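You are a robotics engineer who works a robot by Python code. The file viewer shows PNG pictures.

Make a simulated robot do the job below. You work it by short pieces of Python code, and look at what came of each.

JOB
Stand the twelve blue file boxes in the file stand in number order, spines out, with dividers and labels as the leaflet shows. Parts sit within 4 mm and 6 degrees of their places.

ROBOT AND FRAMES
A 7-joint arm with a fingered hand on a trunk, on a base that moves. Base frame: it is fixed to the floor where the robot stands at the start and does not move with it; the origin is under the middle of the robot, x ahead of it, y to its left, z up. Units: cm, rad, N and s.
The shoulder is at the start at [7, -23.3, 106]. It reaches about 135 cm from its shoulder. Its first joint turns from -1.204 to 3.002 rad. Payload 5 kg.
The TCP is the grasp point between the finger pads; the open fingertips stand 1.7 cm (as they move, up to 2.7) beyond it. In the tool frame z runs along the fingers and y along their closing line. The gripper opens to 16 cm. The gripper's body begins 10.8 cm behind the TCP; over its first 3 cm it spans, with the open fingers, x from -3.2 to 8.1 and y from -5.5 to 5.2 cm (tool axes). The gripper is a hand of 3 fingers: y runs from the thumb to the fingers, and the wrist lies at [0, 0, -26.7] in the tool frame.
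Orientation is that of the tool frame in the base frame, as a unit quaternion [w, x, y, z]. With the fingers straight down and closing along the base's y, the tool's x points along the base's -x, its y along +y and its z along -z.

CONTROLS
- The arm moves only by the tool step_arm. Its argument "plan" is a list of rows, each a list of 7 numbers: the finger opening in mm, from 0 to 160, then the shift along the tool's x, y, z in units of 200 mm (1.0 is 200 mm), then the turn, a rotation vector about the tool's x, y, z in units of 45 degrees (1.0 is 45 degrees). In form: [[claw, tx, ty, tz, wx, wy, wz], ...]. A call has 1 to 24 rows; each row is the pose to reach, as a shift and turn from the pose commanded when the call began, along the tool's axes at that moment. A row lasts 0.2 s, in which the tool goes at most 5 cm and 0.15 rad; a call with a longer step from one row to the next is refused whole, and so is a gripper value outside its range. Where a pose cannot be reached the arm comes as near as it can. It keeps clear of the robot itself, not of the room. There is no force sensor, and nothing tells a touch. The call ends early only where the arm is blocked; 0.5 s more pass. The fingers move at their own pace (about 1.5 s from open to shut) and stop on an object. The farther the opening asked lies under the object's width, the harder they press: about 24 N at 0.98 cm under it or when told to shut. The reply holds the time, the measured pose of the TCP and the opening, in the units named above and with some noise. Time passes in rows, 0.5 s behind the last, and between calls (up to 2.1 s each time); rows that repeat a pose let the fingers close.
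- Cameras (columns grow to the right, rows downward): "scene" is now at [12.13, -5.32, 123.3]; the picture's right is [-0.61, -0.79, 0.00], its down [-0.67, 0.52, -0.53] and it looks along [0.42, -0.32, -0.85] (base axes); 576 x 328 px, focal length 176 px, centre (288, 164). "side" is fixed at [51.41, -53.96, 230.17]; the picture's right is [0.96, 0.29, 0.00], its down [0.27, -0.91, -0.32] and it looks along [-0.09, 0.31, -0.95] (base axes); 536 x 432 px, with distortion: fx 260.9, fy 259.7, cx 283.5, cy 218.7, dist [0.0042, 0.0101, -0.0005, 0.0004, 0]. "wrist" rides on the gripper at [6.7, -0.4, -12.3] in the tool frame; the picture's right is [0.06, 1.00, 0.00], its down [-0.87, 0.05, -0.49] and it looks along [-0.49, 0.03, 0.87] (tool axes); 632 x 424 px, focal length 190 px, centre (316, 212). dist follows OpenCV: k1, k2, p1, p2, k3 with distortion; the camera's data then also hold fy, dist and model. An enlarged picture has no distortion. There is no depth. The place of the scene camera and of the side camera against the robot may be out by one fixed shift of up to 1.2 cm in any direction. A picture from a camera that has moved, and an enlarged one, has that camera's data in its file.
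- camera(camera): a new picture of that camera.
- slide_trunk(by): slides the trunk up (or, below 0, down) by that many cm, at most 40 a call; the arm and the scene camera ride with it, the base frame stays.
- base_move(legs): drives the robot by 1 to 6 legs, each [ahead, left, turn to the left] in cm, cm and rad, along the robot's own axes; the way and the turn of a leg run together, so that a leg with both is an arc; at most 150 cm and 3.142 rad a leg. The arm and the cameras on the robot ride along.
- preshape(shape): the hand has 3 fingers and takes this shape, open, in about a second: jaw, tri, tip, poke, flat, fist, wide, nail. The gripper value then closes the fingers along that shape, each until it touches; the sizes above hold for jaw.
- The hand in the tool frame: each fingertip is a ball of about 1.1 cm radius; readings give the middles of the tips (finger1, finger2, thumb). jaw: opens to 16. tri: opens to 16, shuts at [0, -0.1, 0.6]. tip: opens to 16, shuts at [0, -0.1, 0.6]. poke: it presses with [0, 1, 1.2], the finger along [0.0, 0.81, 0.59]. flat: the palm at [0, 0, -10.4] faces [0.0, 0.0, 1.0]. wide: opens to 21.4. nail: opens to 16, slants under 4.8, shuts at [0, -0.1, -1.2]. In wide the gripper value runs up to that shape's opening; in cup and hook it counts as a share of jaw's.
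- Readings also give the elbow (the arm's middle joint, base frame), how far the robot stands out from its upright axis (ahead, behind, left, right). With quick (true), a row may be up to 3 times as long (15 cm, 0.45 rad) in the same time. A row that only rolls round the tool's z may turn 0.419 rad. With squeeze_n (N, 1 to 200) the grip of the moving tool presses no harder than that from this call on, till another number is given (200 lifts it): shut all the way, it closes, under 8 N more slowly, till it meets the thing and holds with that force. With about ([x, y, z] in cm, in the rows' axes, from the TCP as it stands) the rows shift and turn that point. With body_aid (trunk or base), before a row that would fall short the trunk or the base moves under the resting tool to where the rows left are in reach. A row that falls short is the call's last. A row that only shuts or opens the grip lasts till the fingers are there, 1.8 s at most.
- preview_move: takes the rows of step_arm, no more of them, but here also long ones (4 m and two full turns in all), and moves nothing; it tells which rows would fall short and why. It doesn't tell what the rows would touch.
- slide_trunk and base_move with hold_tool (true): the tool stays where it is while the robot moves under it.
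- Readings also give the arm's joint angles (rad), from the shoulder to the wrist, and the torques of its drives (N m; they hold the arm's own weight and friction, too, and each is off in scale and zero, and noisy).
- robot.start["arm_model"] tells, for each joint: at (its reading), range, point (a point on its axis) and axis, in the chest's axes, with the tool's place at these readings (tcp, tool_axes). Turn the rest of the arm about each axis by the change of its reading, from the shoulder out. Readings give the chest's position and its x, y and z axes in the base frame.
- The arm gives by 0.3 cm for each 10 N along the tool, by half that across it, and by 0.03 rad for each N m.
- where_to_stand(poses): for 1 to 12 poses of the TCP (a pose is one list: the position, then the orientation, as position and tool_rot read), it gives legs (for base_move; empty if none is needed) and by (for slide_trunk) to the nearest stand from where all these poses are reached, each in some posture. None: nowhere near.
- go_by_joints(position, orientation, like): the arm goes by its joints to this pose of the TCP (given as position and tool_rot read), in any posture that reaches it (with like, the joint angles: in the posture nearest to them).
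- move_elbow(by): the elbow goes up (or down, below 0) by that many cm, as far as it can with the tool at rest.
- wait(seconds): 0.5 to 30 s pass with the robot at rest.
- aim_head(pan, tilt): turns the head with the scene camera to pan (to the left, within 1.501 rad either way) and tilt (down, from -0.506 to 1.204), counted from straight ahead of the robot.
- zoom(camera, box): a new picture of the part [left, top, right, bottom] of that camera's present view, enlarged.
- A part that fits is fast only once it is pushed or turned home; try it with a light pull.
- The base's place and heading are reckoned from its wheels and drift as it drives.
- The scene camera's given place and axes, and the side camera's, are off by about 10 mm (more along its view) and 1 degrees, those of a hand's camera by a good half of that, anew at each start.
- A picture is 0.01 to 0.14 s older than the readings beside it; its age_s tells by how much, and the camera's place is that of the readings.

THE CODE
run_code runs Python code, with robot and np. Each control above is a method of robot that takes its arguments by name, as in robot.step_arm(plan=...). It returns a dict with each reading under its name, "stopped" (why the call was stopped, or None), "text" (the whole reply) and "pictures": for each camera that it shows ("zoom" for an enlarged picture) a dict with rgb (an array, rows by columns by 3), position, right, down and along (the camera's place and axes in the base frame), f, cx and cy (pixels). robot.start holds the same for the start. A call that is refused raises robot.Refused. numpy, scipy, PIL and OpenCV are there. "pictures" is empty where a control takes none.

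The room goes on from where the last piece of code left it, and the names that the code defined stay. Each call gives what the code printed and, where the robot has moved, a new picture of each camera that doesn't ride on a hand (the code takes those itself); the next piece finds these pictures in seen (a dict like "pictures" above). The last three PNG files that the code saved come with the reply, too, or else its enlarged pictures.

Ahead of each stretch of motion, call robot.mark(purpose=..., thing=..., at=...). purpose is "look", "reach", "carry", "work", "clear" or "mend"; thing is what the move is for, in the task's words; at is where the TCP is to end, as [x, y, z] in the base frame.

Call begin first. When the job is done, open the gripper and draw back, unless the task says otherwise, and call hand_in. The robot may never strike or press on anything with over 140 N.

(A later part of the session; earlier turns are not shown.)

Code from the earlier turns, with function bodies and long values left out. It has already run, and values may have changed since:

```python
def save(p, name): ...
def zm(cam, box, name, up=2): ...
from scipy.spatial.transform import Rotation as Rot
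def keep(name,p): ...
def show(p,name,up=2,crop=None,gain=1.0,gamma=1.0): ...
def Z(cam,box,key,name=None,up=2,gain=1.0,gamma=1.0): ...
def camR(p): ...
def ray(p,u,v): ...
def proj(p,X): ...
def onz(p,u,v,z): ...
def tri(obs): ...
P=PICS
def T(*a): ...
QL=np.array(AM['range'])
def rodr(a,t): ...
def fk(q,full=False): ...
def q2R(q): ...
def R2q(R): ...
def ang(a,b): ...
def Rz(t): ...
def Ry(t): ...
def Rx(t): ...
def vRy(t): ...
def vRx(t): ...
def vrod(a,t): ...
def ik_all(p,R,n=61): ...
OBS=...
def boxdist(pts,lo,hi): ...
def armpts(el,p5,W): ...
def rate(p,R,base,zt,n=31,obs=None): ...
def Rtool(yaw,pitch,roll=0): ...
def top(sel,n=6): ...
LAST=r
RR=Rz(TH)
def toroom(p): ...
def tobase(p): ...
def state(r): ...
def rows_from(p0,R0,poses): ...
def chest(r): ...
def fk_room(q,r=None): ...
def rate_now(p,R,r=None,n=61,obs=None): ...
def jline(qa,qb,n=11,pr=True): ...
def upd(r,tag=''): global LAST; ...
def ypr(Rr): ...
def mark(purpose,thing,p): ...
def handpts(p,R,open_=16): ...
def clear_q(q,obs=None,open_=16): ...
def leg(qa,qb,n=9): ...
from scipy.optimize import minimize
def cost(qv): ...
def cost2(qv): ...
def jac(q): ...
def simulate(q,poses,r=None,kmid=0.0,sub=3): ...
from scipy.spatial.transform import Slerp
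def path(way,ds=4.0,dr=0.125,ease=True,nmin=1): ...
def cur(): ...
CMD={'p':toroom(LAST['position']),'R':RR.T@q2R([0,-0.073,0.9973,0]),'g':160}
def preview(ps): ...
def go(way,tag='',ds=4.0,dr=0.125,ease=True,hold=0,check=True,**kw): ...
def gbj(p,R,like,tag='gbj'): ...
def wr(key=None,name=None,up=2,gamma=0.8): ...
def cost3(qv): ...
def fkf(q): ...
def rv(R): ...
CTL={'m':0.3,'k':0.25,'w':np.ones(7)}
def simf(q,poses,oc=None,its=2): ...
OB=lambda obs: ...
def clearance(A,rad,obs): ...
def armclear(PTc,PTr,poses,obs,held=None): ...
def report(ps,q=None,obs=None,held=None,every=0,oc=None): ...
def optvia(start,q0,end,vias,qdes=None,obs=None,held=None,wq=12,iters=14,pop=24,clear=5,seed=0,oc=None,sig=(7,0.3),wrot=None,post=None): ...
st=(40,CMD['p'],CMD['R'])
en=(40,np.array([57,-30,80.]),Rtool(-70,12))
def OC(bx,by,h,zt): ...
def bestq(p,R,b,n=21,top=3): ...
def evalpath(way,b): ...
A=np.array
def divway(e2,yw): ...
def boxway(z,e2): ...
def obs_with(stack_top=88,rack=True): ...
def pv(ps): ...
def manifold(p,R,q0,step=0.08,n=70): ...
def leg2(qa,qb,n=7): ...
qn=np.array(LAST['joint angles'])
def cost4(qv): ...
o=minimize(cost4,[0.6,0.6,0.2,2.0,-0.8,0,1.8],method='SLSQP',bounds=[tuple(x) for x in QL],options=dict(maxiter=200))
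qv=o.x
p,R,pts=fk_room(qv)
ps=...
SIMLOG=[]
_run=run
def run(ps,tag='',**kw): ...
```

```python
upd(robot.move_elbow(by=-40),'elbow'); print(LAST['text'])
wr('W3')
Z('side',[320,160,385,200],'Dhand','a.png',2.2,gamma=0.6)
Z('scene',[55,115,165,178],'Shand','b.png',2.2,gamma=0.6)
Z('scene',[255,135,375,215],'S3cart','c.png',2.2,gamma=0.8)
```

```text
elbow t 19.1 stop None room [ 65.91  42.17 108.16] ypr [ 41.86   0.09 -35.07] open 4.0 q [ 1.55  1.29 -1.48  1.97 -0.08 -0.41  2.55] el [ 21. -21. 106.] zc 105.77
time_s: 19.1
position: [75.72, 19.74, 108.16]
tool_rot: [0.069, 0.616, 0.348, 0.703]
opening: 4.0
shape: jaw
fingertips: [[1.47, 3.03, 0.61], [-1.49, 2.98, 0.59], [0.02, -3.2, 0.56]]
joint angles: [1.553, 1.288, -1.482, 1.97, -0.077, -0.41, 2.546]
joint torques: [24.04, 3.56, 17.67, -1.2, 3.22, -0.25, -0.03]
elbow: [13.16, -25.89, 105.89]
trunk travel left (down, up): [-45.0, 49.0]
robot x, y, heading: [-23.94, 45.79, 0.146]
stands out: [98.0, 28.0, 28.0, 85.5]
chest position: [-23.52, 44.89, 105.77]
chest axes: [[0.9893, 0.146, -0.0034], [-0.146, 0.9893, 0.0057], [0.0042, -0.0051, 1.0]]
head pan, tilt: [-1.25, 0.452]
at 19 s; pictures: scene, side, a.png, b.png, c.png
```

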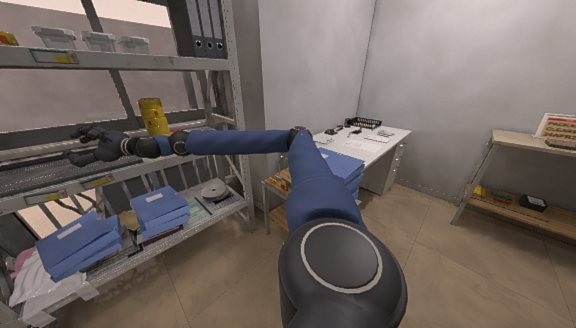

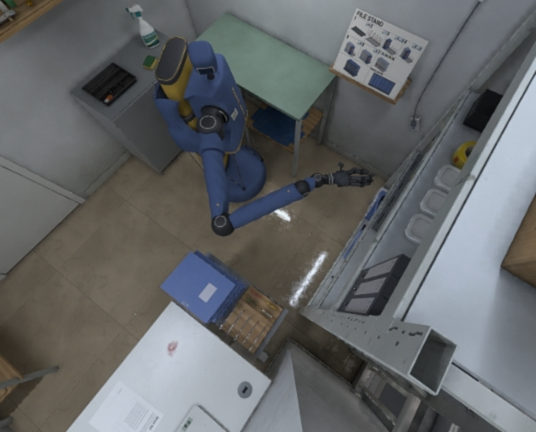

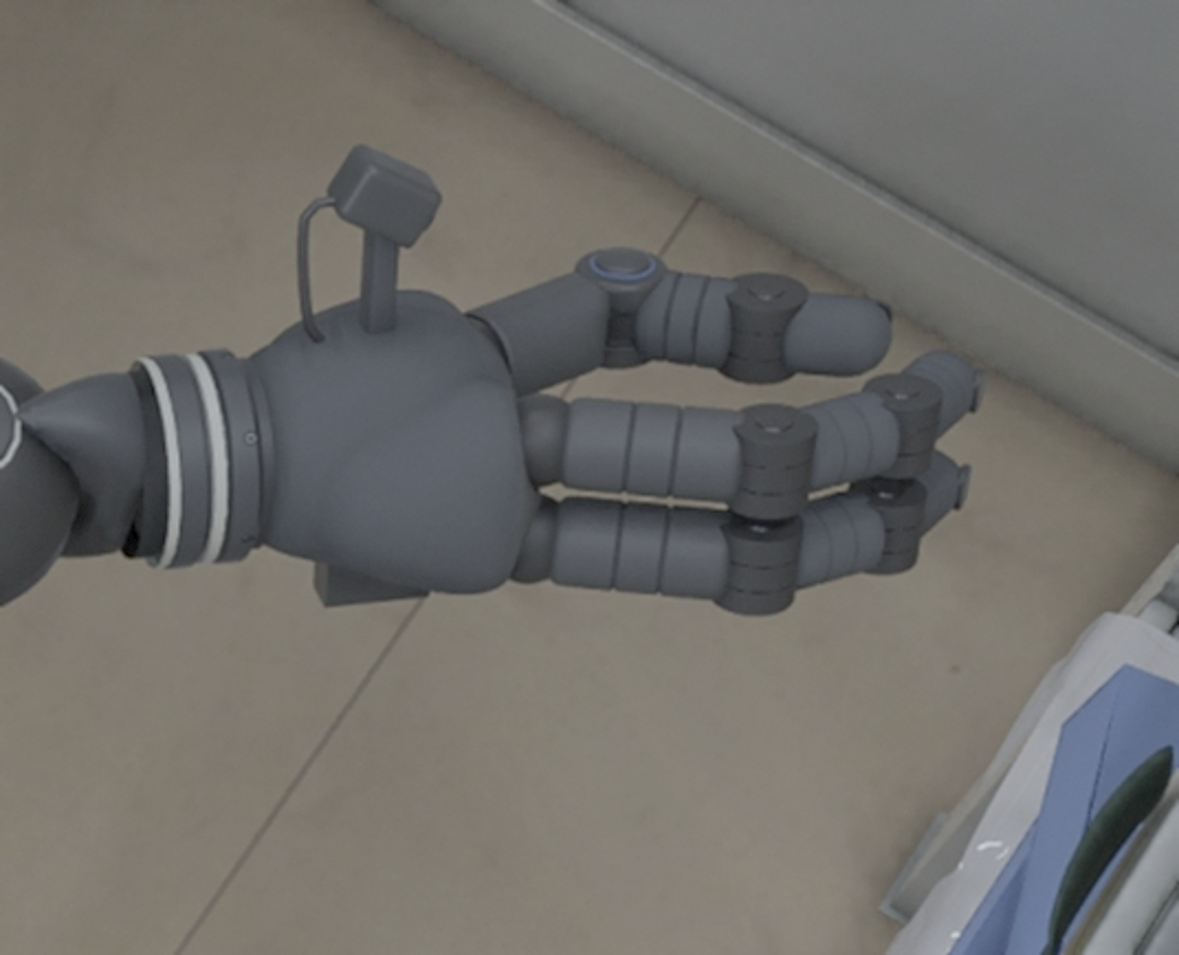

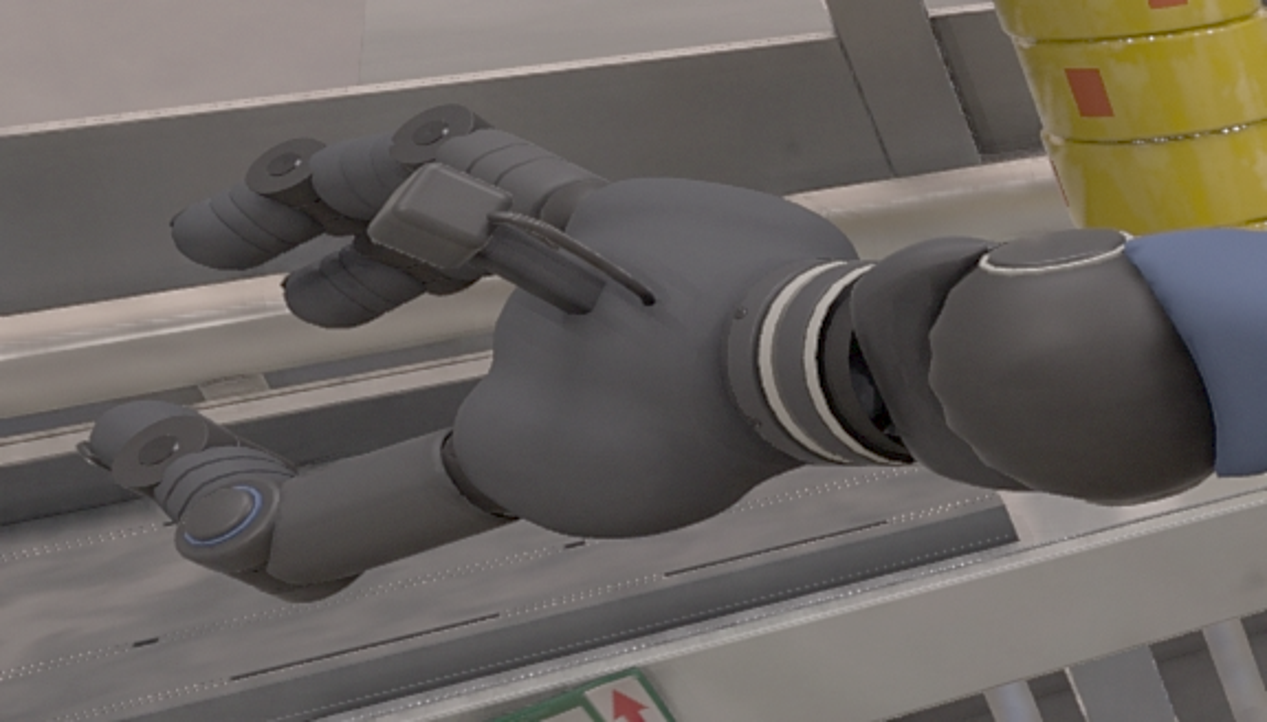

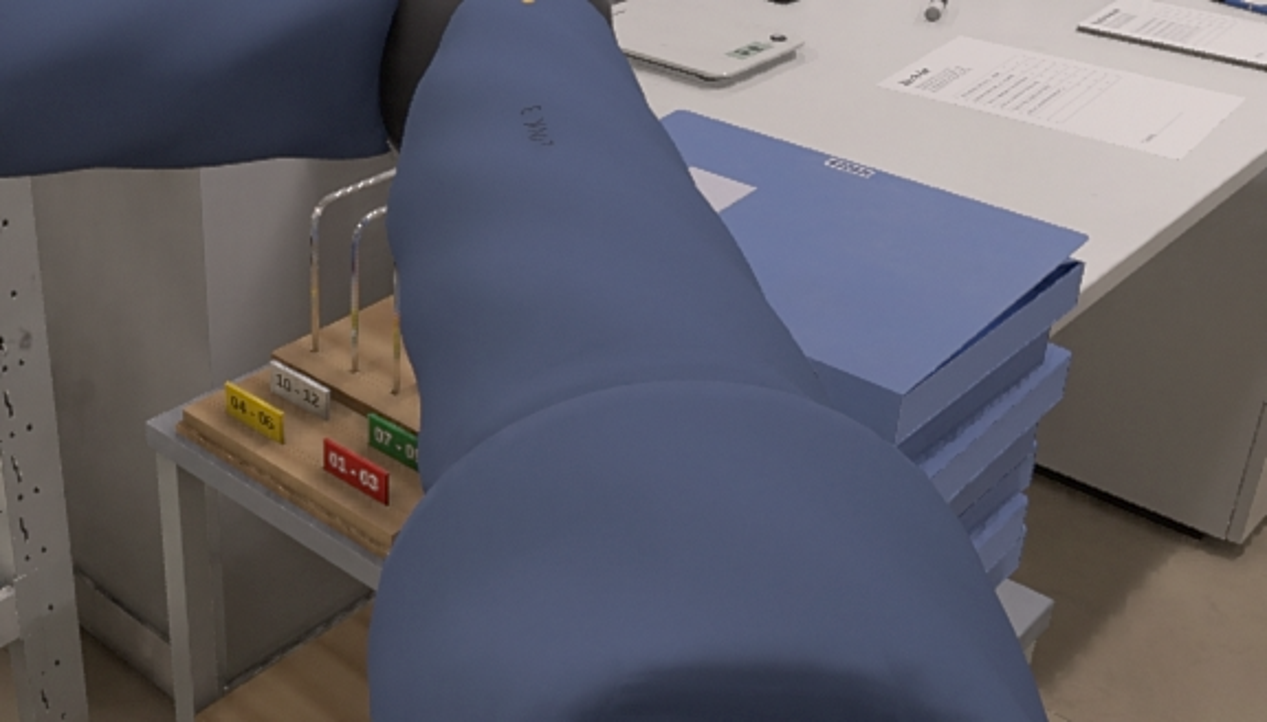

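```python
qn=np.array(LAST['joint angles'])
Mq=manifold(CMD['p'],CMD['R'],qn)
for q in Mq[np.linspace(len(Mq)//2,len(Mq)-1,7).astype(int)]: print('   ',q,fk_room(q)[2][3].round(0),np.array(leg2(qn,q)))
def cost4(qv):
    a=leg2(qn,qv); p,R,pts=fk_room(qv)
    return 20*(max(0,a[0]-15)**2+max(0,a[1]-2)**2)+30*np.linalg.norm(rv(R.T@Rtool(0,0)))+0.05*np.sum((p-[62,22,104])**2)
bd=[(0.2,1.1),(0.1,0.55),(-0.2,0.9),(1.2,2.25),(-1.15,1.15),(-1.5,1.5),(0,2.6)]
o=minimize(cost4,[0.6,0.5,0.2,2.0,-0.8,-0.6,1.9],method='SLSQP',bounds=bd,options=dict(maxiter=200)); qv=o.x
p,R,pts=fk_room(qv); print(round(o.fun),qv,p,ypr(R),pts[3],leg2(qn,qv)); jline(qn,qv,6)
print([round(clear_q(qn+(qv-qn)*s,open_=4)) for s in np.linspace(0,1,13)])
ps=path([(40,p,R),(40,A([62,-3,94.]),Rtool(-35,-3,0)),en]); report(ps,q=qv,every=3)
```

```text
[ 0.94  1.18 -0.7   1.95 -0.29 -0.42  2.41] [ 21. -19.  94.] [2.13 0.  ]
    [ 0.76  1.06 -0.41  1.95 -0.43 -0.44  2.32] [ 21. -16.  87.] [5.06 0.  ]
    [ 0.66  0.88 -0.15  1.94 -0.62 -0.49  2.21] [22. -9. 79.] [9.68 0.  ]
    [ 0.64  0.66  0.07  1.93 -0.82 -0.56  2.08] [22. -0. 73.] [15.31  0.  ]
    [ 0.68  0.44  0.27  1.91 -1.04 -0.65  1.96] [22. 11. 69.] [21.26  0.  ]
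    [ 0.76  0.23  0.47  1.89 -1.25 -0.77  1.85] [22. 23. 68.] [27.28  0.  ]
    [ 0.87  0.04  0.68  1.87 -1.46 -0.89  1.76] [22. 33. 72.] [33.38  0.  ]
23 [ 0.81  0.55 -0.1   1.99 -0.75 -1.5   2.6 ] [ 67.01  37.32 107.57] [ 3.09 13.83 -9.73] [26.25  8.37 75.16] (np.float64(15.10522908311499), np.float64(0.0))
0.0 [ 65.  42. 109.] [0.74 0.67 0.  ] [-0.39  0.43  0.82] el [ 21. -21. 106.] 0
0.2 [ 65.  49. 113.] [0.8  0.61 0.02] [-0.35  0.43  0.83] el [ 26. -15. 102.] 8
0.4 [ 64.  52. 116.] [0.85 0.52 0.03] [-0.28  0.41  0.87] el [29. -9. 97.] 12
0.6 [ 65.  51. 117.] [0.92 0.4  0.01] [-0.16  0.36  0.92] el [30. -2. 91.] 12
0.8 [ 66.  46. 115.] [ 0.97  0.24 -0.08] [0.01 0.28 0.96] el [29.  3. 83.] 7
1.0 [ 67.  37. 108.] [ 0.97  0.05 -0.24] [0.23 0.18 0.96] el [26.  8. 75.] 0
[17, 18, 19, 20, 20, 19, 19, 19, 19, 20, 21, 20, 17]
rows 20 q_end [ 1.76  1.5  -2.34  1.69  1.1  -1.89  2.66] minmarg [0.46 1.   0.   0.39 0.37 0.12 0.  ] err 0.838 body 16.9 arm 10.1 stack hand 12.5 stack [19, 0]
    [ 67.  35. 107.] [  1.  13. -10.] [ 0.79  0.61 -0.13  2.01 -0.72 -1.49  2.64] [26.  5. 76.]
    [ 66.  24. 104.] [-9.  8. -8.] [ 0.75  1.04 -0.43  2.09 -0.44 -1.48  2.91] [ 21. -15.  86.]
    [ 64.  13. 100.] [-19.   3.  -5.] [ 1.37  1.39 -1.4   2.12 -0.15 -1.53  3.  ] [ 15. -26. 103.]
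    [63.  2. 96.] [-30.  -1.  -2.] [ 2.36  1.38 -2.57  2.09 -0.21 -1.65  3.  ] [ 14. -27. 112.]
    [61. -9. 91.] [-42.   0.   1.] [ 2.37  1.49 -2.57  2.03 -0.17 -1.73  3.  ] [ 11. -29. 109.]
    [ 59. -19.  86.] [-56.   6.   1.] [ 2.15  1.57 -2.51  1.92  0.25 -1.76  3.  ] [  8. -31. 104.]
    [ 57. -29.  81.] [-68.  11.   0.] [ 1.83  1.51 -2.39  1.73  1.01 -1.87  2.73] [ 11. -29. 104.]
at 19 s; pictures: none, as the robot has not moved
```

```python
def cost4(qv):
    a=leg2(qn,qv); p,R,pts=fk_room(qv)
    return 20*(max(0,a[0]-15)**2+max(0,a[1]-2)**2)+20*np.linalg.norm(rv(R.T@Rtool(0,0)))+0.05*np.sum((p-[66,28,104])**2)
bd=[(0.2,1.1),(0.1,0.6),(-0.2,0.9),(1.2,2.25),(-1.15,1.15),(-0.6,1.5),(0,2.4)]
o=minimize(cost4,[0.64,0.6,0.07,1.93,-0.82,-0.56,2.08],method='SLSQP',bounds=bd,options=dict(maxiter=200)); qv=o.x
p,R,pts=fk_room(qv); print(round(o.fun),qv,p,ypr(R),pts[3],leg2(qn,qv)); jline(qn,qv,6)
cl=[round(clear_q(qn+(qv-qn)*s,open_=4)) for s in np.linspace(0,1,13)]; print(cl)
ps=path([(40,p,R),(40,A([63,-3,93.]),Rtool(-35,-8,0)),en]); qe=report(ps,q=qv,every=3)
if min(cl)>6 and qe[2]>0.4 and qe[5]>-0.8:
    gbj(p,R,qv,'elbow down'); wr('W4','a.png')
```

```text
29 [ 0.81  0.6   0.11  1.7  -1.15 -0.6   2.4 ] [ 72.44  41.3  105.03] [ 43.8  12.3 -17.2] [26.44  5.09 76.65] (np.float64(15.094176218558536), np.float64(0.0))
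0.0 [ 65.  42. 109.] [0.74 0.67 0.  ] [-0.39  0.43  0.82] el [ 21. -21. 106.] 0
0.2 [ 66.  49. 113.] [ 0.72  0.69 -0.02] [-0.41  0.45  0.79] el [ 25. -15. 103.] 8
0.4 [ 66.  52. 116.] [ 0.72  0.7  -0.04] [-0.39  0.44  0.8 ] el [ 28. -10.  98.] 13
0.6 [ 68.  52. 117.] [ 0.72  0.69 -0.07] [-0.33  0.43  0.84] el [30. -4. 92.] 13
0.8 [ 70.  48. 114.] [ 0.72  0.69 -0.13] [-0.22  0.39  0.89] el [29.  1. 85.] 9
1.0 [ 72.  41. 105.] [ 0.71  0.68 -0.21] [-0.06  0.35  0.93] el [26.  5. 77.] 0
[17, 18, 19, 19, 18, 17, 16, 16, 16, 17, 19, 16, 12]
rows 21 q_end [ 0.45  0.37  0.55  1.66  1.29 -0.53  0.94] minmarg [1.4  0.77 2.02 0.42 0.17 1.06 0.6 ] err 0.031 body 12.3 arm 26.3 mid hand 11.8 mid [2, 0]
    [ 72.  39. 105.] [ 41.  11. -17.] [ 0.77  0.61  0.13  1.75 -1.11 -0.64  2.4 ] [25.  4. 75.]
    [ 70.  28. 102.] [ 21.   4. -15.] [ 0.51  0.59  0.26  1.98 -0.73 -0.86  2.25] [17.  0. 67.]
    [67. 17. 99.] [  2.  -2. -11.] [ 0.3   0.55  0.25  2.08  0.02 -0.94  1.78] [ 8. -1. 61.]
    [65.  6. 96.] [-18.  -6.  -6.] [ 0.25  0.49  0.17  2.07  0.72 -0.81  1.32] [ 6.  1. 59.]
    [63. -5. 92.] [-38.  -7.   0.] [ 0.28  0.42  0.22  1.98  1.03 -0.62  1.15] [ 6.  5. 57.]
    [ 60. -16.  88.] [-51.   1.   2.] [ 0.32  0.4   0.33  1.89  1.19 -0.62  1.04] [ 7.  6. 58.]
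    [ 58. -26.  82.] [-65.   9.   1.] [ 0.4   0.38  0.47  1.74  1.28 -0.57  0.97] [10.  8. 59.]
elbow down t 21.1 stop None room [ 72.34  41.43 104.96] ypr [ 43.78  12.24 -17.01] open 4.0 q [ 1.28  1.18 -1.01  1.78 -0.51 -0.27  2.85] el [ 24. -17. 101.] zc 105.73
at 21 s; pictures: scene, side, a.png
```

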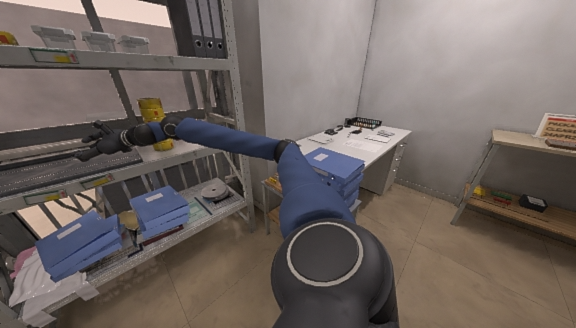

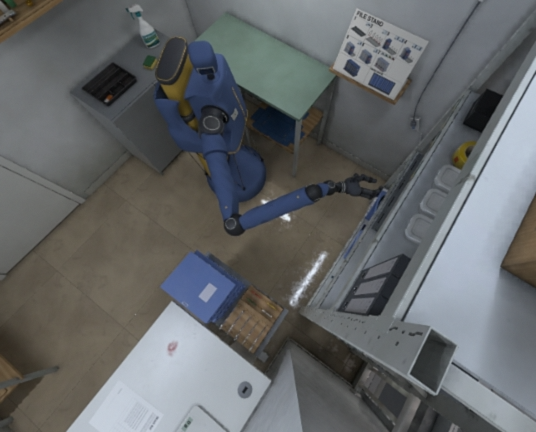

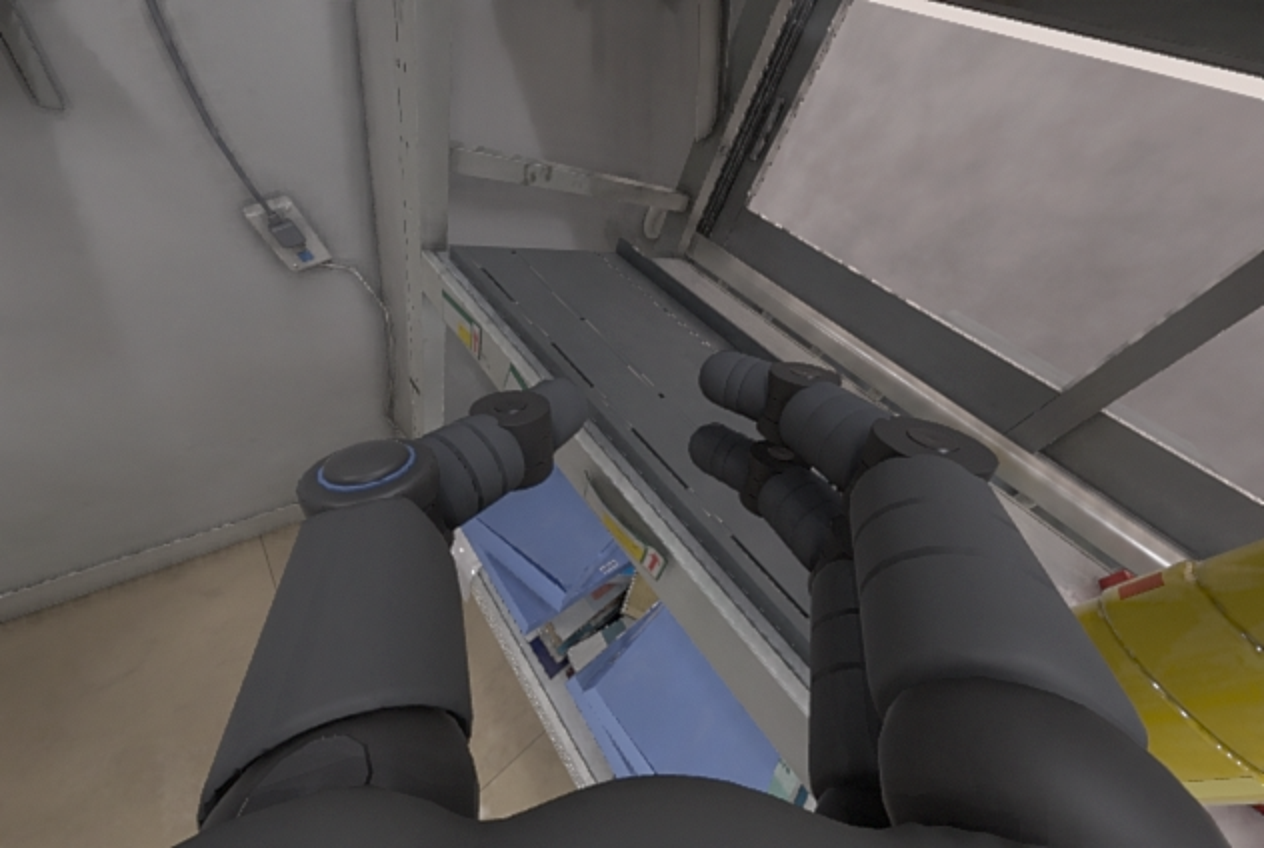

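```python
def cmp(ps,every=2):
    print(pv(ps)); Qs,Es,_,PT=simf(LAST['joint angles'],ps,its=4)
    for i in range(every-1,len(ps),every): print('   ',i+1,Qs[i],round(Es[i],3),PT[i,3].round(0))
p0,R0=CMD['p'],CMD['R']
cmp([(40,p0,R0@Rz(np.radians(5*k))) for k in range(1,25)])
cmp([(40,p0+A([-0.5,0,-1.5])*k,Rz(np.radians(43.8))@Ry(np.radians(-5*k))@Rz(np.radians(-43.8))@R0) for k in range(1,25)],3)
```

```text
would fall short: row 10, 11, 12, 13, 14, 15, 16, 17, 18, 19, 20, 21, 22, 23, 24 (row 10: joint 5, 7 at its end (1 is at the shoulder); short by 0.1 cm and 0.07 rad; another posture of the arm reaches the last pose; with body_aid the robot looks for a place from which the rows are in reach)
    2 [ 1.21  1.16 -0.92  1.76 -0.54 -0.28  2.99] 0.0 [ 24. -17.  99.]
    4 [ 1.07  1.1  -0.71  1.75 -0.62 -0.31  3.  ] 0.113 [ 24. -15.  96.]
    6 [ 0.88  0.94 -0.33  1.74 -0.82 -0.39  3.  ] 0.162 [ 25. -10.  88.]
    8 [ 0.81  0.64  0.06  1.71 -1.11 -0.57  3.  ] 0.143 [26.  1. 78.]
    10 [ 0.86  0.39  0.34  1.67 -1.35 -0.76  3.  ] 0.163 [27. 15. 75.]
    12 [ 0.92  0.23  0.52  1.65 -1.47 -0.91  3.  ] 0.234 [27. 24. 75.]
    14 [ 1.    0.12  0.67  1.63 -1.47 -1.05  3.  ] 0.293 [27. 30. 78.]
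    16 [ 1.64 -0.31  1.78  1.54 -1.47 -1.86  3.  ] 0.349 [27. 46. 92.]
    18 [ 1.55 -0.35  1.62  1.68 -1.28 -1.77  2.49] 0.0 [ 21.  56. 105.]
    20 [ 1.52 -0.36  1.57  1.7  -1.18 -1.75  2.6 ] 0.0 [ 21.  56. 103.]
    22 [ 1.5  -0.36  1.55  1.71 -1.13 -1.74  2.74] 0.0 [ 21.  56. 102.]
    24 [ 1.47 -0.37  1.49  1.72 -1.   -1.72  2.83] 0.0 [ 20.  57. 101.]
would fall short: row 23, 24 (row 23: joint 6 at its end (1 is at the shoulder); short by 1.4 cm and 0.105 rad; the last pose is in reach with the trunk moved by -20.0 cm; with body_aid the robot looks for a place from which the rows are in reach)
    3 [ 1.03  1.21 -1.02  1.82  0.01 -0.25  2.65] 0.0 [ 21. -19.  95.]
    6 [ 0.85  1.14 -1.05  1.78  0.46 -0.12  2.47] 0.0 [ 21. -18.  90.]
    9 [ 0.73  1.01 -1.06  1.64  0.8   0.1   2.39] 0.0 [ 21. -13.  82.]
    12 [ 0.66  0.82 -1.03  1.42  1.07  0.36  2.43] 0.0 [21. -5. 74.]
    15 [ 0.61  0.56 -0.84  1.1   1.3   0.7   2.62] 0.0 [19.  7. 67.]
    18 [ 0.63  0.12 -0.06  0.76  1.22  1.51  2.83] 0.001 [15. 28. 63.]
    21 [ 0.75 -0.    0.4   0.54  0.62  2.    2.45] 0.003 [17. 35. 67.]
    24 [1.2  1.82 2.57 1.77 1.47 1.4  3.  ] 3.842 [-18.  41. 157.]
at 21 s; pictures: scene, side
```

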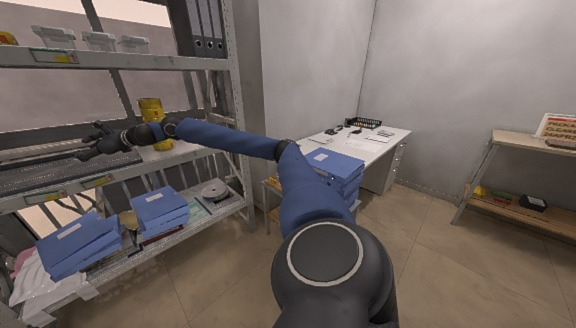

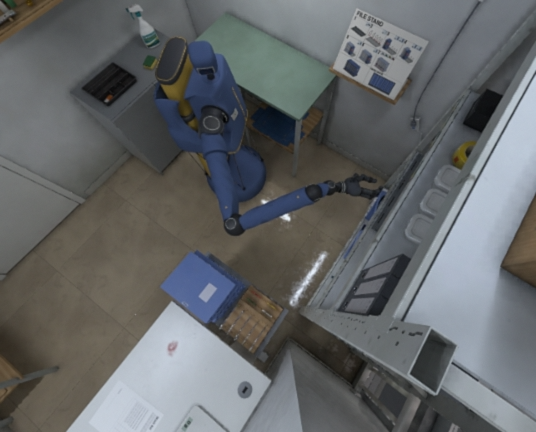

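```python
def lin(a,b,n):
    sl=Slerp([0,1],Rot.from_matrix([a[2],b[2]])); return [(a[0]+(b[0]-a[0])*s,a[1]+(b[1]-a[1])*s,sl([s]).as_matrix()[0]) for s in np.linspace(0,1,n+1)[1:]]
s0=(40,p0,R0); s1=(40,p0,R0@Rz(np.radians(42))); v1=(40,A([63,-3,93.]),Rtool(-35,-8,0))
for N in (0,8):
    ps=lin(s0,s1,3)+lin(s1,s0,2)+[s0]*N+lin(s0,v1,6)+lin(v1,en,5); print(len(ps),pv(ps))
# without rolling back, and plain
print(pv(lin(s0,s1,4)+lin(s1,v1,10)+lin(v1,en,8)))
print(pv(lin(s0,v1,12)+lin(v1,en,10)))
# is the end posture the good one? then a further yaw to the right stays in reach
ex=(40,en[1],Rtool(-110,12))
print(pv(lin(s0,s1,3)+lin(s1,s0,2)+lin(s0,v1,6)+lin(v1,en,5)+lin(en,ex,8)))
print(pv(lin(s0,v1,8)+lin(v1,en,6)+lin(en,ex,8)))
```

```text
16 every row is in reach
24 every row is in reach
every row is in reach
every row is in reach
every row is in reach
every row is in reach
at 21 s; pictures: scene, side
```

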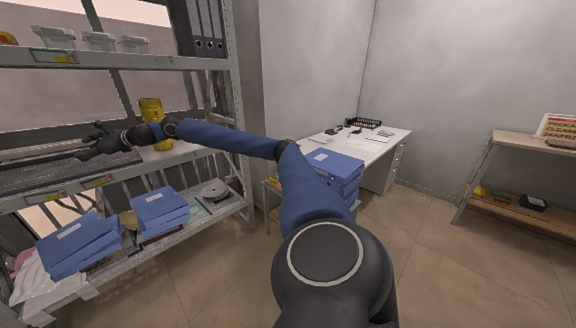

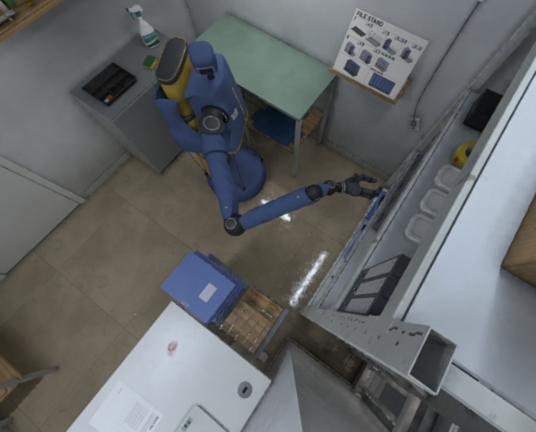

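```python
def simf(q,poses,oc=None,its=2):
    o,Rc=oc or chest(LAST); q=np.array(q,float); Qs=[];Es=[];PT=[]; M=Rc.T@RR; oo=Rc.T@o
    for g,p,R in poses:
        pc=M@p-oo; Rr=M@R
        for it in range(its):
            p_,R_,pts,axs=fkf(q); d=p_-pts
            J=np.empty((6,7)); J[0]=(axs[:,1]*d[:,2]-axs[:,2]*d[:,1])/30;J[1]=(axs[:,2]*d[:,0]-axs[:,0]*d[:,2])/30;J[2]=(axs[:,0]*d[:,1]-axs[:,1]*d[:,0])/30;J[3:]=axs.T
            e=np.concatenate([(pc-p_)/30,rv(Rr@R_.T)])
            gq=CTL['k']*(np.maximum(0,QL[:,0]+CTL['m']-q)-np.maximum(0,q-QL[:,1]+CTL['m']))
            w=CTL['w'].copy()
            for k in range(3):
                Jw=J*w; dq=gq+Jw.T@np.linalg.solve(Jw@J.T+1e-4*np.eye(6),e-J@gq)
                bad=((q+dq<QL[:,0])|(q+dq>QL[:,1]))&(w>0)
                if not bad.any(): break
                w[bad]=0; gq[bad]=(np.clip(q+dq,QL[:,0],QL[:,1])-q)[bad]
            m=np.abs(dq).max()
            q=np.clip(q+dq*min(1,0.6/(m+1e-9)),QL[:,0],QL[:,1])
        Qs.append(q); Es.append(np.linalg.norm(e)); PT.append(pts)
    PT=np.array(PT)
    return np.array(Qs),np.array(Es),PT,(PT@Rc.T+o)@RR
for k in (0.0,0.25):
    CTL['k']=k; print('k',k)
    report(path([s0,v1,en]),every=3)
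    report(path([s0,(40,A([69,22,100.]),Rtool(20,-5,22)),(40,A([63,-5,92.]),Rtool(-35,-8,10)),en]),every=3)
```

```text
k 0.0
rows 21 q_end [ 0.36  0.52  0.38  1.64  1.47 -0.67  1.02] minmarg [1.39 0.92 1.31 0.43 0.   0.86 0.13] err 0.113 body 14.8 arm 6.0 stack hand 11.8 mid [2, 0]
    [ 72.  39. 105.] [ 41.  11. -17.] [ 1.25  1.21 -1.01  1.8  -0.46 -0.33  2.85] [ 23. -18. 100.]
    [ 70.  28. 102.] [ 21.   4. -15.] [ 1.1   1.37 -1.04  2.   -0.15 -0.7   2.86] [ 16. -25. 101.]
    [67. 17. 99.] [  2.  -2. -11.] [ 0.97  1.44 -1.13  2.08  0.41 -1.02  2.61] [ 13. -28. 101.]
    [65.  6. 96.] [-18.  -6.  -6.] [ 0.9   1.33 -1.26  2.02  1.42 -1.15  1.85] [ 16. -24.  96.]
    [63. -5. 92.] [-38.  -7.   0.] [ 0.25  0.83 -0.18  1.94  1.46 -0.82  1.32] [ 10. -13.  69.]
    [ 60. -16.  88.] [-51.   1.   2.] [ 0.25  0.65  0.09  1.86  1.46 -0.77  1.14] [ 8. -6. 63.]
    [ 58. -26.  82.] [-65.   9.   1.] [ 0.32  0.54  0.31  1.71  1.46 -0.7   1.04] [ 9. -1. 61.]
rows 24 q_end [ 0.36  0.52  0.38  1.64  1.47 -0.67  1.02] minmarg [1.25 0.92 1.56 0.44 0.   1.06 0.  ] err 0.054 body 14.8 arm 7.9 stack hand 9.8 mid [6, 0]
    [ 72.  40. 105.] [ 43.  11. -15.] [ 1.24  1.2  -1.01  1.79 -0.45 -0.29  2.87] [ 23. -18. 100.]
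    [ 71.  32. 103.] [34.  2.  1.] [ 0.75  1.25 -0.58  1.9  -0.22 -0.43  2.99] [ 17. -23.  94.]
    [ 69.  24. 101.] [23. -4. 18.] [ 0.26  1.07 -0.04  1.99 -0.11 -0.56  3.  ] [ 11. -22.  81.]
    [67. 15. 98.] [ 4. -5. 18.] [ 0.12  1.03  0.01  2.06  0.24 -0.82  2.73] [  7. -23.  78.]
    [65.  5. 95.] [-16.  -6.  14.] [ 0.13  0.98 -0.12  2.05  0.91 -0.94  2.1 ] [  7. -20.  74.]
    [63. -5. 92.] [-35.  -8.  10.] [ 0.2   0.88 -0.18  1.94  1.4  -0.83  1.59] [  9. -15.  70.]
    [ 60. -16.  87.] [-50.   2.   7.] [ 0.23  0.69  0.07  1.86  1.46 -0.81  1.27] [ 8. -8. 64.]
    [ 58. -26.  82.] [-64.   9.   2.] [ 0.32  0.54  0.3   1.72  1.46 -0.72  1.06] [ 9. -1. 61.]
k 0.25
rows 21 q_end [ 0.39  0.46  0.45  1.65  1.39 -0.61  0.99] minmarg [1.39 0.86 1.36 0.43 0.   0.87 0.13] err 0.141 body 13.9 arm 6.1 stack hand 11.8 mid [2, 0]
    [ 72.  39. 105.] [ 41.  11. -17.] [ 1.24  1.21 -1.    1.8  -0.47 -0.33  2.85] [ 23. -18. 100.]
    [ 70.  28. 102.] [ 21.   4. -15.] [ 1.07  1.36 -1.01  2.   -0.16 -0.7   2.85] [ 16. -25. 100.]
    [67. 17. 99.] [  2.  -2. -11.] [ 0.93  1.43 -1.09  2.08  0.41 -1.02  2.6 ] [ 13. -28. 101.]
    [65.  6. 96.] [-18.  -6.  -6.] [ 0.85  1.32 -1.2   2.02  1.41 -1.14  1.84] [ 16. -24.  95.]
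    [63. -5. 92.] [-38.  -7.   0.] [ 0.24  0.82 -0.16  1.94  1.44 -0.81  1.31] [ 10. -13.  69.]
    [ 60. -16.  88.] [-51.   1.   2.] [ 0.25  0.63  0.11  1.86  1.44 -0.76  1.13] [ 8. -6. 63.]
    [ 58. -26.  82.] [-65.   9.   1.] [ 0.33  0.51  0.34  1.72  1.43 -0.67  1.02] [10.  0. 61.]
rows 24 q_end [ 0.38  0.47  0.43  1.65  1.41 -0.62  0.99] minmarg [1.26 0.87 1.57 0.44 0.03 1.09 0.  ] err 0.051 body 14.2 arm 7.9 stack hand 9.8 mid [6, 0]
    [ 72.  40. 105.] [ 43.  11. -15.] [ 1.23  1.2  -1.    1.79 -0.46 -0.29  2.87] [ 23. -18. 100.]
    [ 71.  32. 103.] [34.  2.  1.] [ 0.74  1.24 -0.57  1.9  -0.22 -0.43  2.99] [ 17. -23.  94.]
    [ 69.  24. 101.] [23. -4. 18.] [ 0.26  1.06 -0.03  1.99 -0.12 -0.56  2.99] [ 11. -22.  81.]
    [67. 15. 98.] [ 4. -5. 18.] [ 0.12  0.95  0.07  2.06  0.19 -0.82  2.67] [  7. -20.  74.]
    [65.  5. 95.] [-16.  -6.  14.] [ 0.13  0.9  -0.05  2.05  0.85 -0.92  2.05] [  7. -18.  71.]
    [63. -5. 92.] [-35.  -8.  10.] [ 0.19  0.79 -0.08  1.95  1.31 -0.78  1.56] [  8. -13.  67.]
    [ 60. -16.  87.] [-50.   2.   7.] [ 0.23  0.64  0.12  1.87  1.42 -0.78  1.26] [ 8. -7. 63.]
    [ 58. -26.  82.] [-64.   9.   2.] [ 0.33  0.52  0.33  1.72  1.44 -0.7   1.06] [ 9. -1. 61.]
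at 21 s; pictures: none, as the robot has not moved
```

```python
CTL['k']=0.1
o2=dict(OBS); o2['stack']=([2,-64,58],[42,-33,92])
en=(30,A([57,-27,82.]),Rtool(-70,12))
post=lambda ps,Qs: 8*max(0,Qs[:,1].max()-1.2)
V,c=optvia([s0],LAST['joint angles'],[en],[(40,[67,30,100],Rtool(20,-10,25)),(35,[63,0,92],Rtool(-35,-15,10))],qdes=np.array([0.6,0.23,0.77,1.66,1.03,-0.36,0.86]),wq=5,iters=20,pop=30,sig=(4,0.2),clear=8,obs=o2,post=post)
print(c,[(v[1].round(0),ypr(v[2]).round(0)) for v in V]); ps=path([s0]+V+[en]); report(ps,every=3); print(pv(ps[1::2]+[ps[-1]]))
```

```text
56.12344009666849 [(array([ 69.,  31., 100.]), array([ -5., -27.,  65.])), (array([60.,  1., 94.]), array([-38., -14.,  17.]))]
rows 32 q_end [ 0.43  0.43  0.42  1.68  1.45 -0.58  0.91] minmarg [1.44 0.84 1.56 0.51 0.01 1.3  0.04] err 0.012 body 13.4 arm 13.4 stack hand 9.3 mid [10, 0]
    [ 72.  41. 105.] [ 43.  10. -15.] [ 1.24  1.18 -1.    1.78 -0.44 -0.28  2.86] [ 24. -17. 100.]
    [ 72.  40. 104.] [38. -4.  0.] [ 1.03  1.19 -0.97  1.84 -0.01 -0.39  2.95] [ 22. -19.  95.]
    [ 71.  38. 103.] [ 28. -15.  17.] [ 0.86  1.13 -0.93  1.87  0.41 -0.48  2.96] [ 21. -17.  90.]
    [ 70.  35. 102.] [ 15. -24.  37.] [ 0.73  1.01 -0.87  1.87  0.79 -0.53  2.93] [ 21. -13.  83.]
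    [ 69.  32. 100.] [ -0. -27.  59.] [ 0.65  0.86 -0.8   1.85  1.1  -0.54  2.9 ] [21. -8. 77.]
    [67. 26. 99.] [-12. -21.  54.] [ 0.62  0.82 -0.74  1.9   1.3  -0.65  2.55] [20. -7. 75.]
    [64. 17. 97.] [-22. -16.  39.] [ 0.51  0.82 -0.59  1.97  1.46 -0.71  2.06] [17. -8. 73.]
    [61.  6. 95.] [-33. -14.  24.] [ 0.34  0.72 -0.29  2.    1.45 -0.64  1.63] [12. -7. 67.]
    [59. -5. 92.] [-45.  -7.  14.] [ 0.29  0.6  -0.03  1.97  1.45 -0.63  1.3 ] [ 9. -3. 62.]
    [ 58. -16.  88.] [-57.   3.   8.] [ 0.34  0.47  0.21  1.88  1.45 -0.63  1.06] [ 9.  3. 60.]
    [ 57. -26.  83.] [-68.  11.   1.] [ 0.42  0.44  0.39  1.71  1.45 -0.6   0.93] [12.  5. 61.]
every row is in reach
at 21 s; pictures: scene, side
```

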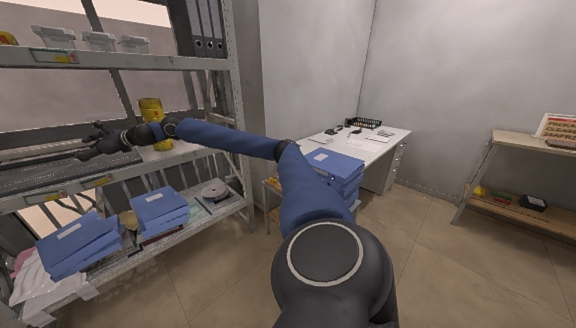

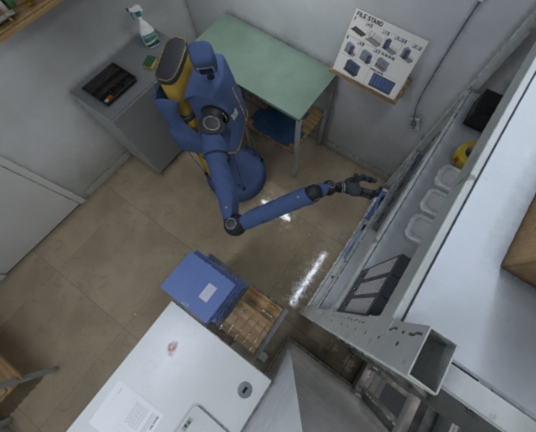

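```python
V=[(38,A([69,30,100.]),Rtool(10,-16,38)),(34,A([60,1,94.]),Rtool(-38,-10,14))]
ps=path([s0]+V+[en]); report(ps,every=3); t=pv(ps[1::2]+[ps[-1]]); print(t)
if 'every' in t:
    n1=16; run(ps[:n1],'reach1'); wr('W5','a.png'); REST=ps[n1:]
```

```text
rows 27 q_end [ 0.44  0.43  0.42  1.68  1.44 -0.58  0.91] minmarg [1.45 0.83 1.56 0.47 0.01 1.06 0.01] err 0.067 body 13.4 arm 12.0 stack hand 9.5 mid [7, 0]
    [ 72.  41. 105.] [ 43.  10. -15.] [ 1.24  1.18 -1.    1.78 -0.45 -0.29  2.86] [ 24. -17. 100.]
    [ 72.  39. 103.] [35. -2.  1.] [ 1.04  1.2  -0.97  1.87 -0.05 -0.46  2.98] [ 21. -19.  96.]
    [ 71.  35. 102.] [ 24. -11.  18.] [ 0.83  1.18 -0.89  1.93  0.36 -0.61  3.  ] [ 20. -19.  91.]
    [ 69.  30. 100.] [ 10. -16.  37.] [ 0.69  1.1  -0.85  1.96  0.77 -0.72  2.95] [ 19. -17.  86.]
    [66. 22. 98.] [ -7. -12.  30.] [ 0.65  1.05 -0.85  2.02  1.22 -0.93  2.35] [ 19. -16.  83.]
    [62. 10. 96.] [-24. -10.  21.] [ 0.39  0.83 -0.41  2.05  1.44 -0.83  1.68] [ 14. -11.  71.]
    [60. -1. 93.] [-40.  -8.  13.] [ 0.3   0.63 -0.11  2.    1.45 -0.65  1.32] [10. -4. 63.]
    [ 58. -12.  89.] [-52.   1.   9.] [ 0.32  0.5   0.15  1.93  1.45 -0.65  1.08] [ 9.  2. 60.]
    [ 57. -23.  84.] [-65.   9.   3.] [ 0.39  0.44  0.35  1.77  1.45 -0.61  0.94] [11.  5. 61.]
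every row is in reach
reach1 t 24.7 stop None room [62.23 10.38 95.87] ypr [-23.18  -9.35  21.39] open 3.63 q [ 0.39  0.84 -0.41  2.06  1.45 -0.84  1.68] el [ 14. -11.  72.] zc 105.69
   model [ 0.39  0.83 -0.41  2.05  1.44 -0.83  1.68]
at 25 s; pictures: scene, side, a.png
```

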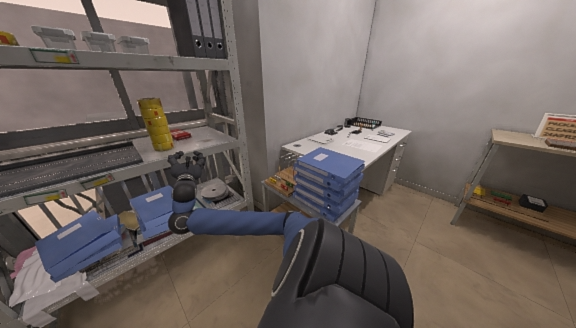

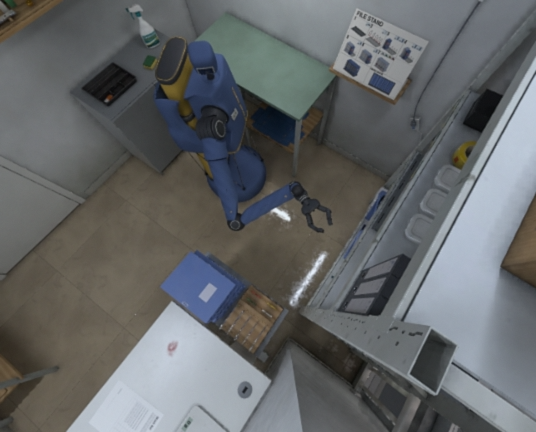

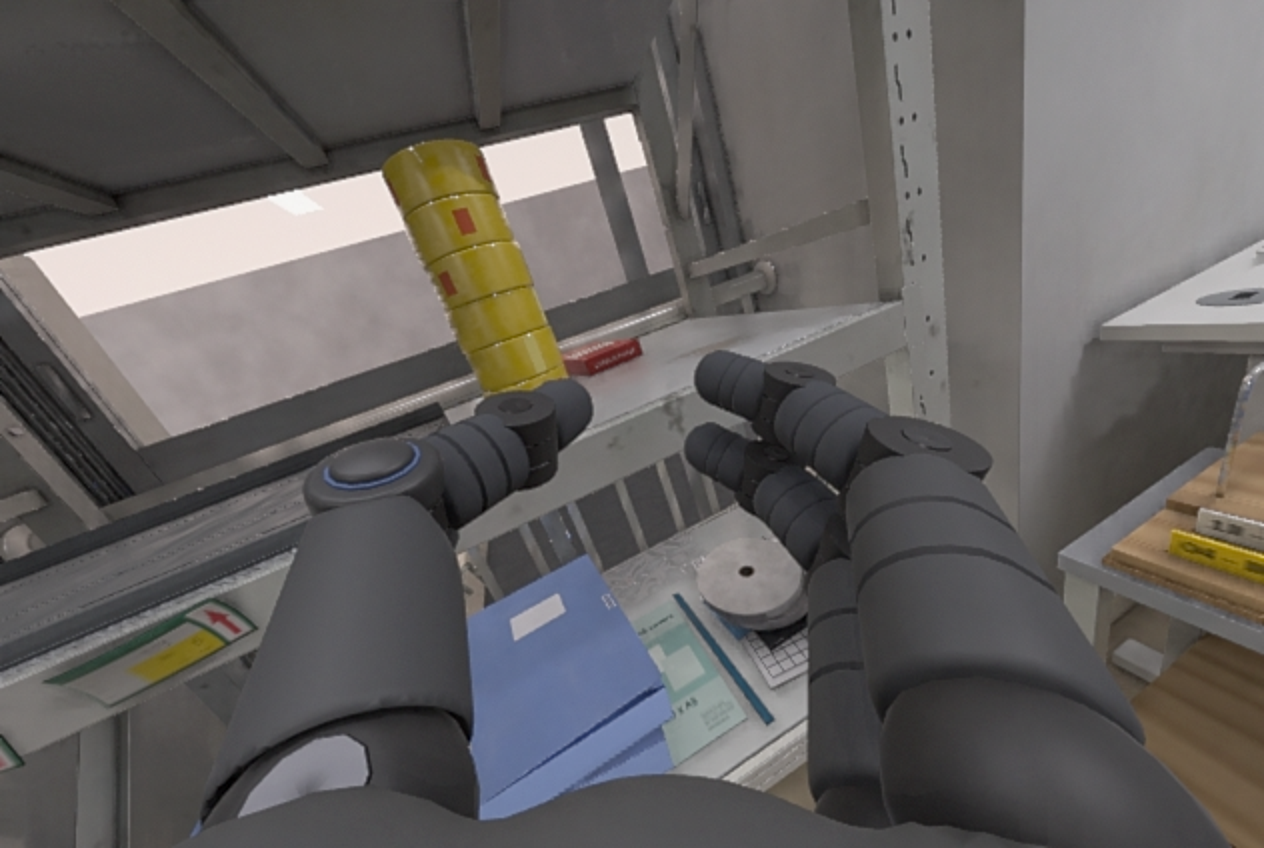

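```python
def ZA(cam,box,key,name=None,up=2,n=4,gamma=0.8,gain=1.0):
    acc=[]
    for i in range(n):
        z=robot.zoom(camera=cam,box=[float(b) for b in box])['pictures']['zoom']; acc.append(z['rgb'].astype(np.float32))
    z=dict(z); z['rgb']=np.mean(acc,0); P[key]=z
    if name: show(z,name,up,gamma=gamma,gain=gain)
    return z
keep('S4',seen['scene'])
ZA('scene',[262,143,382,225],'S4stack','a.png',2.5)
ZA('scene',[290,165,350,222],'S4stack2','b.png',2.5)
ZA('scene',[10,180,200,300],'S4low','c.png',2.5)
ZA('side',[285,175,345,240],'D4hand')
```

```text
at 25 s; pictures: a.png, b.png, c.png
```

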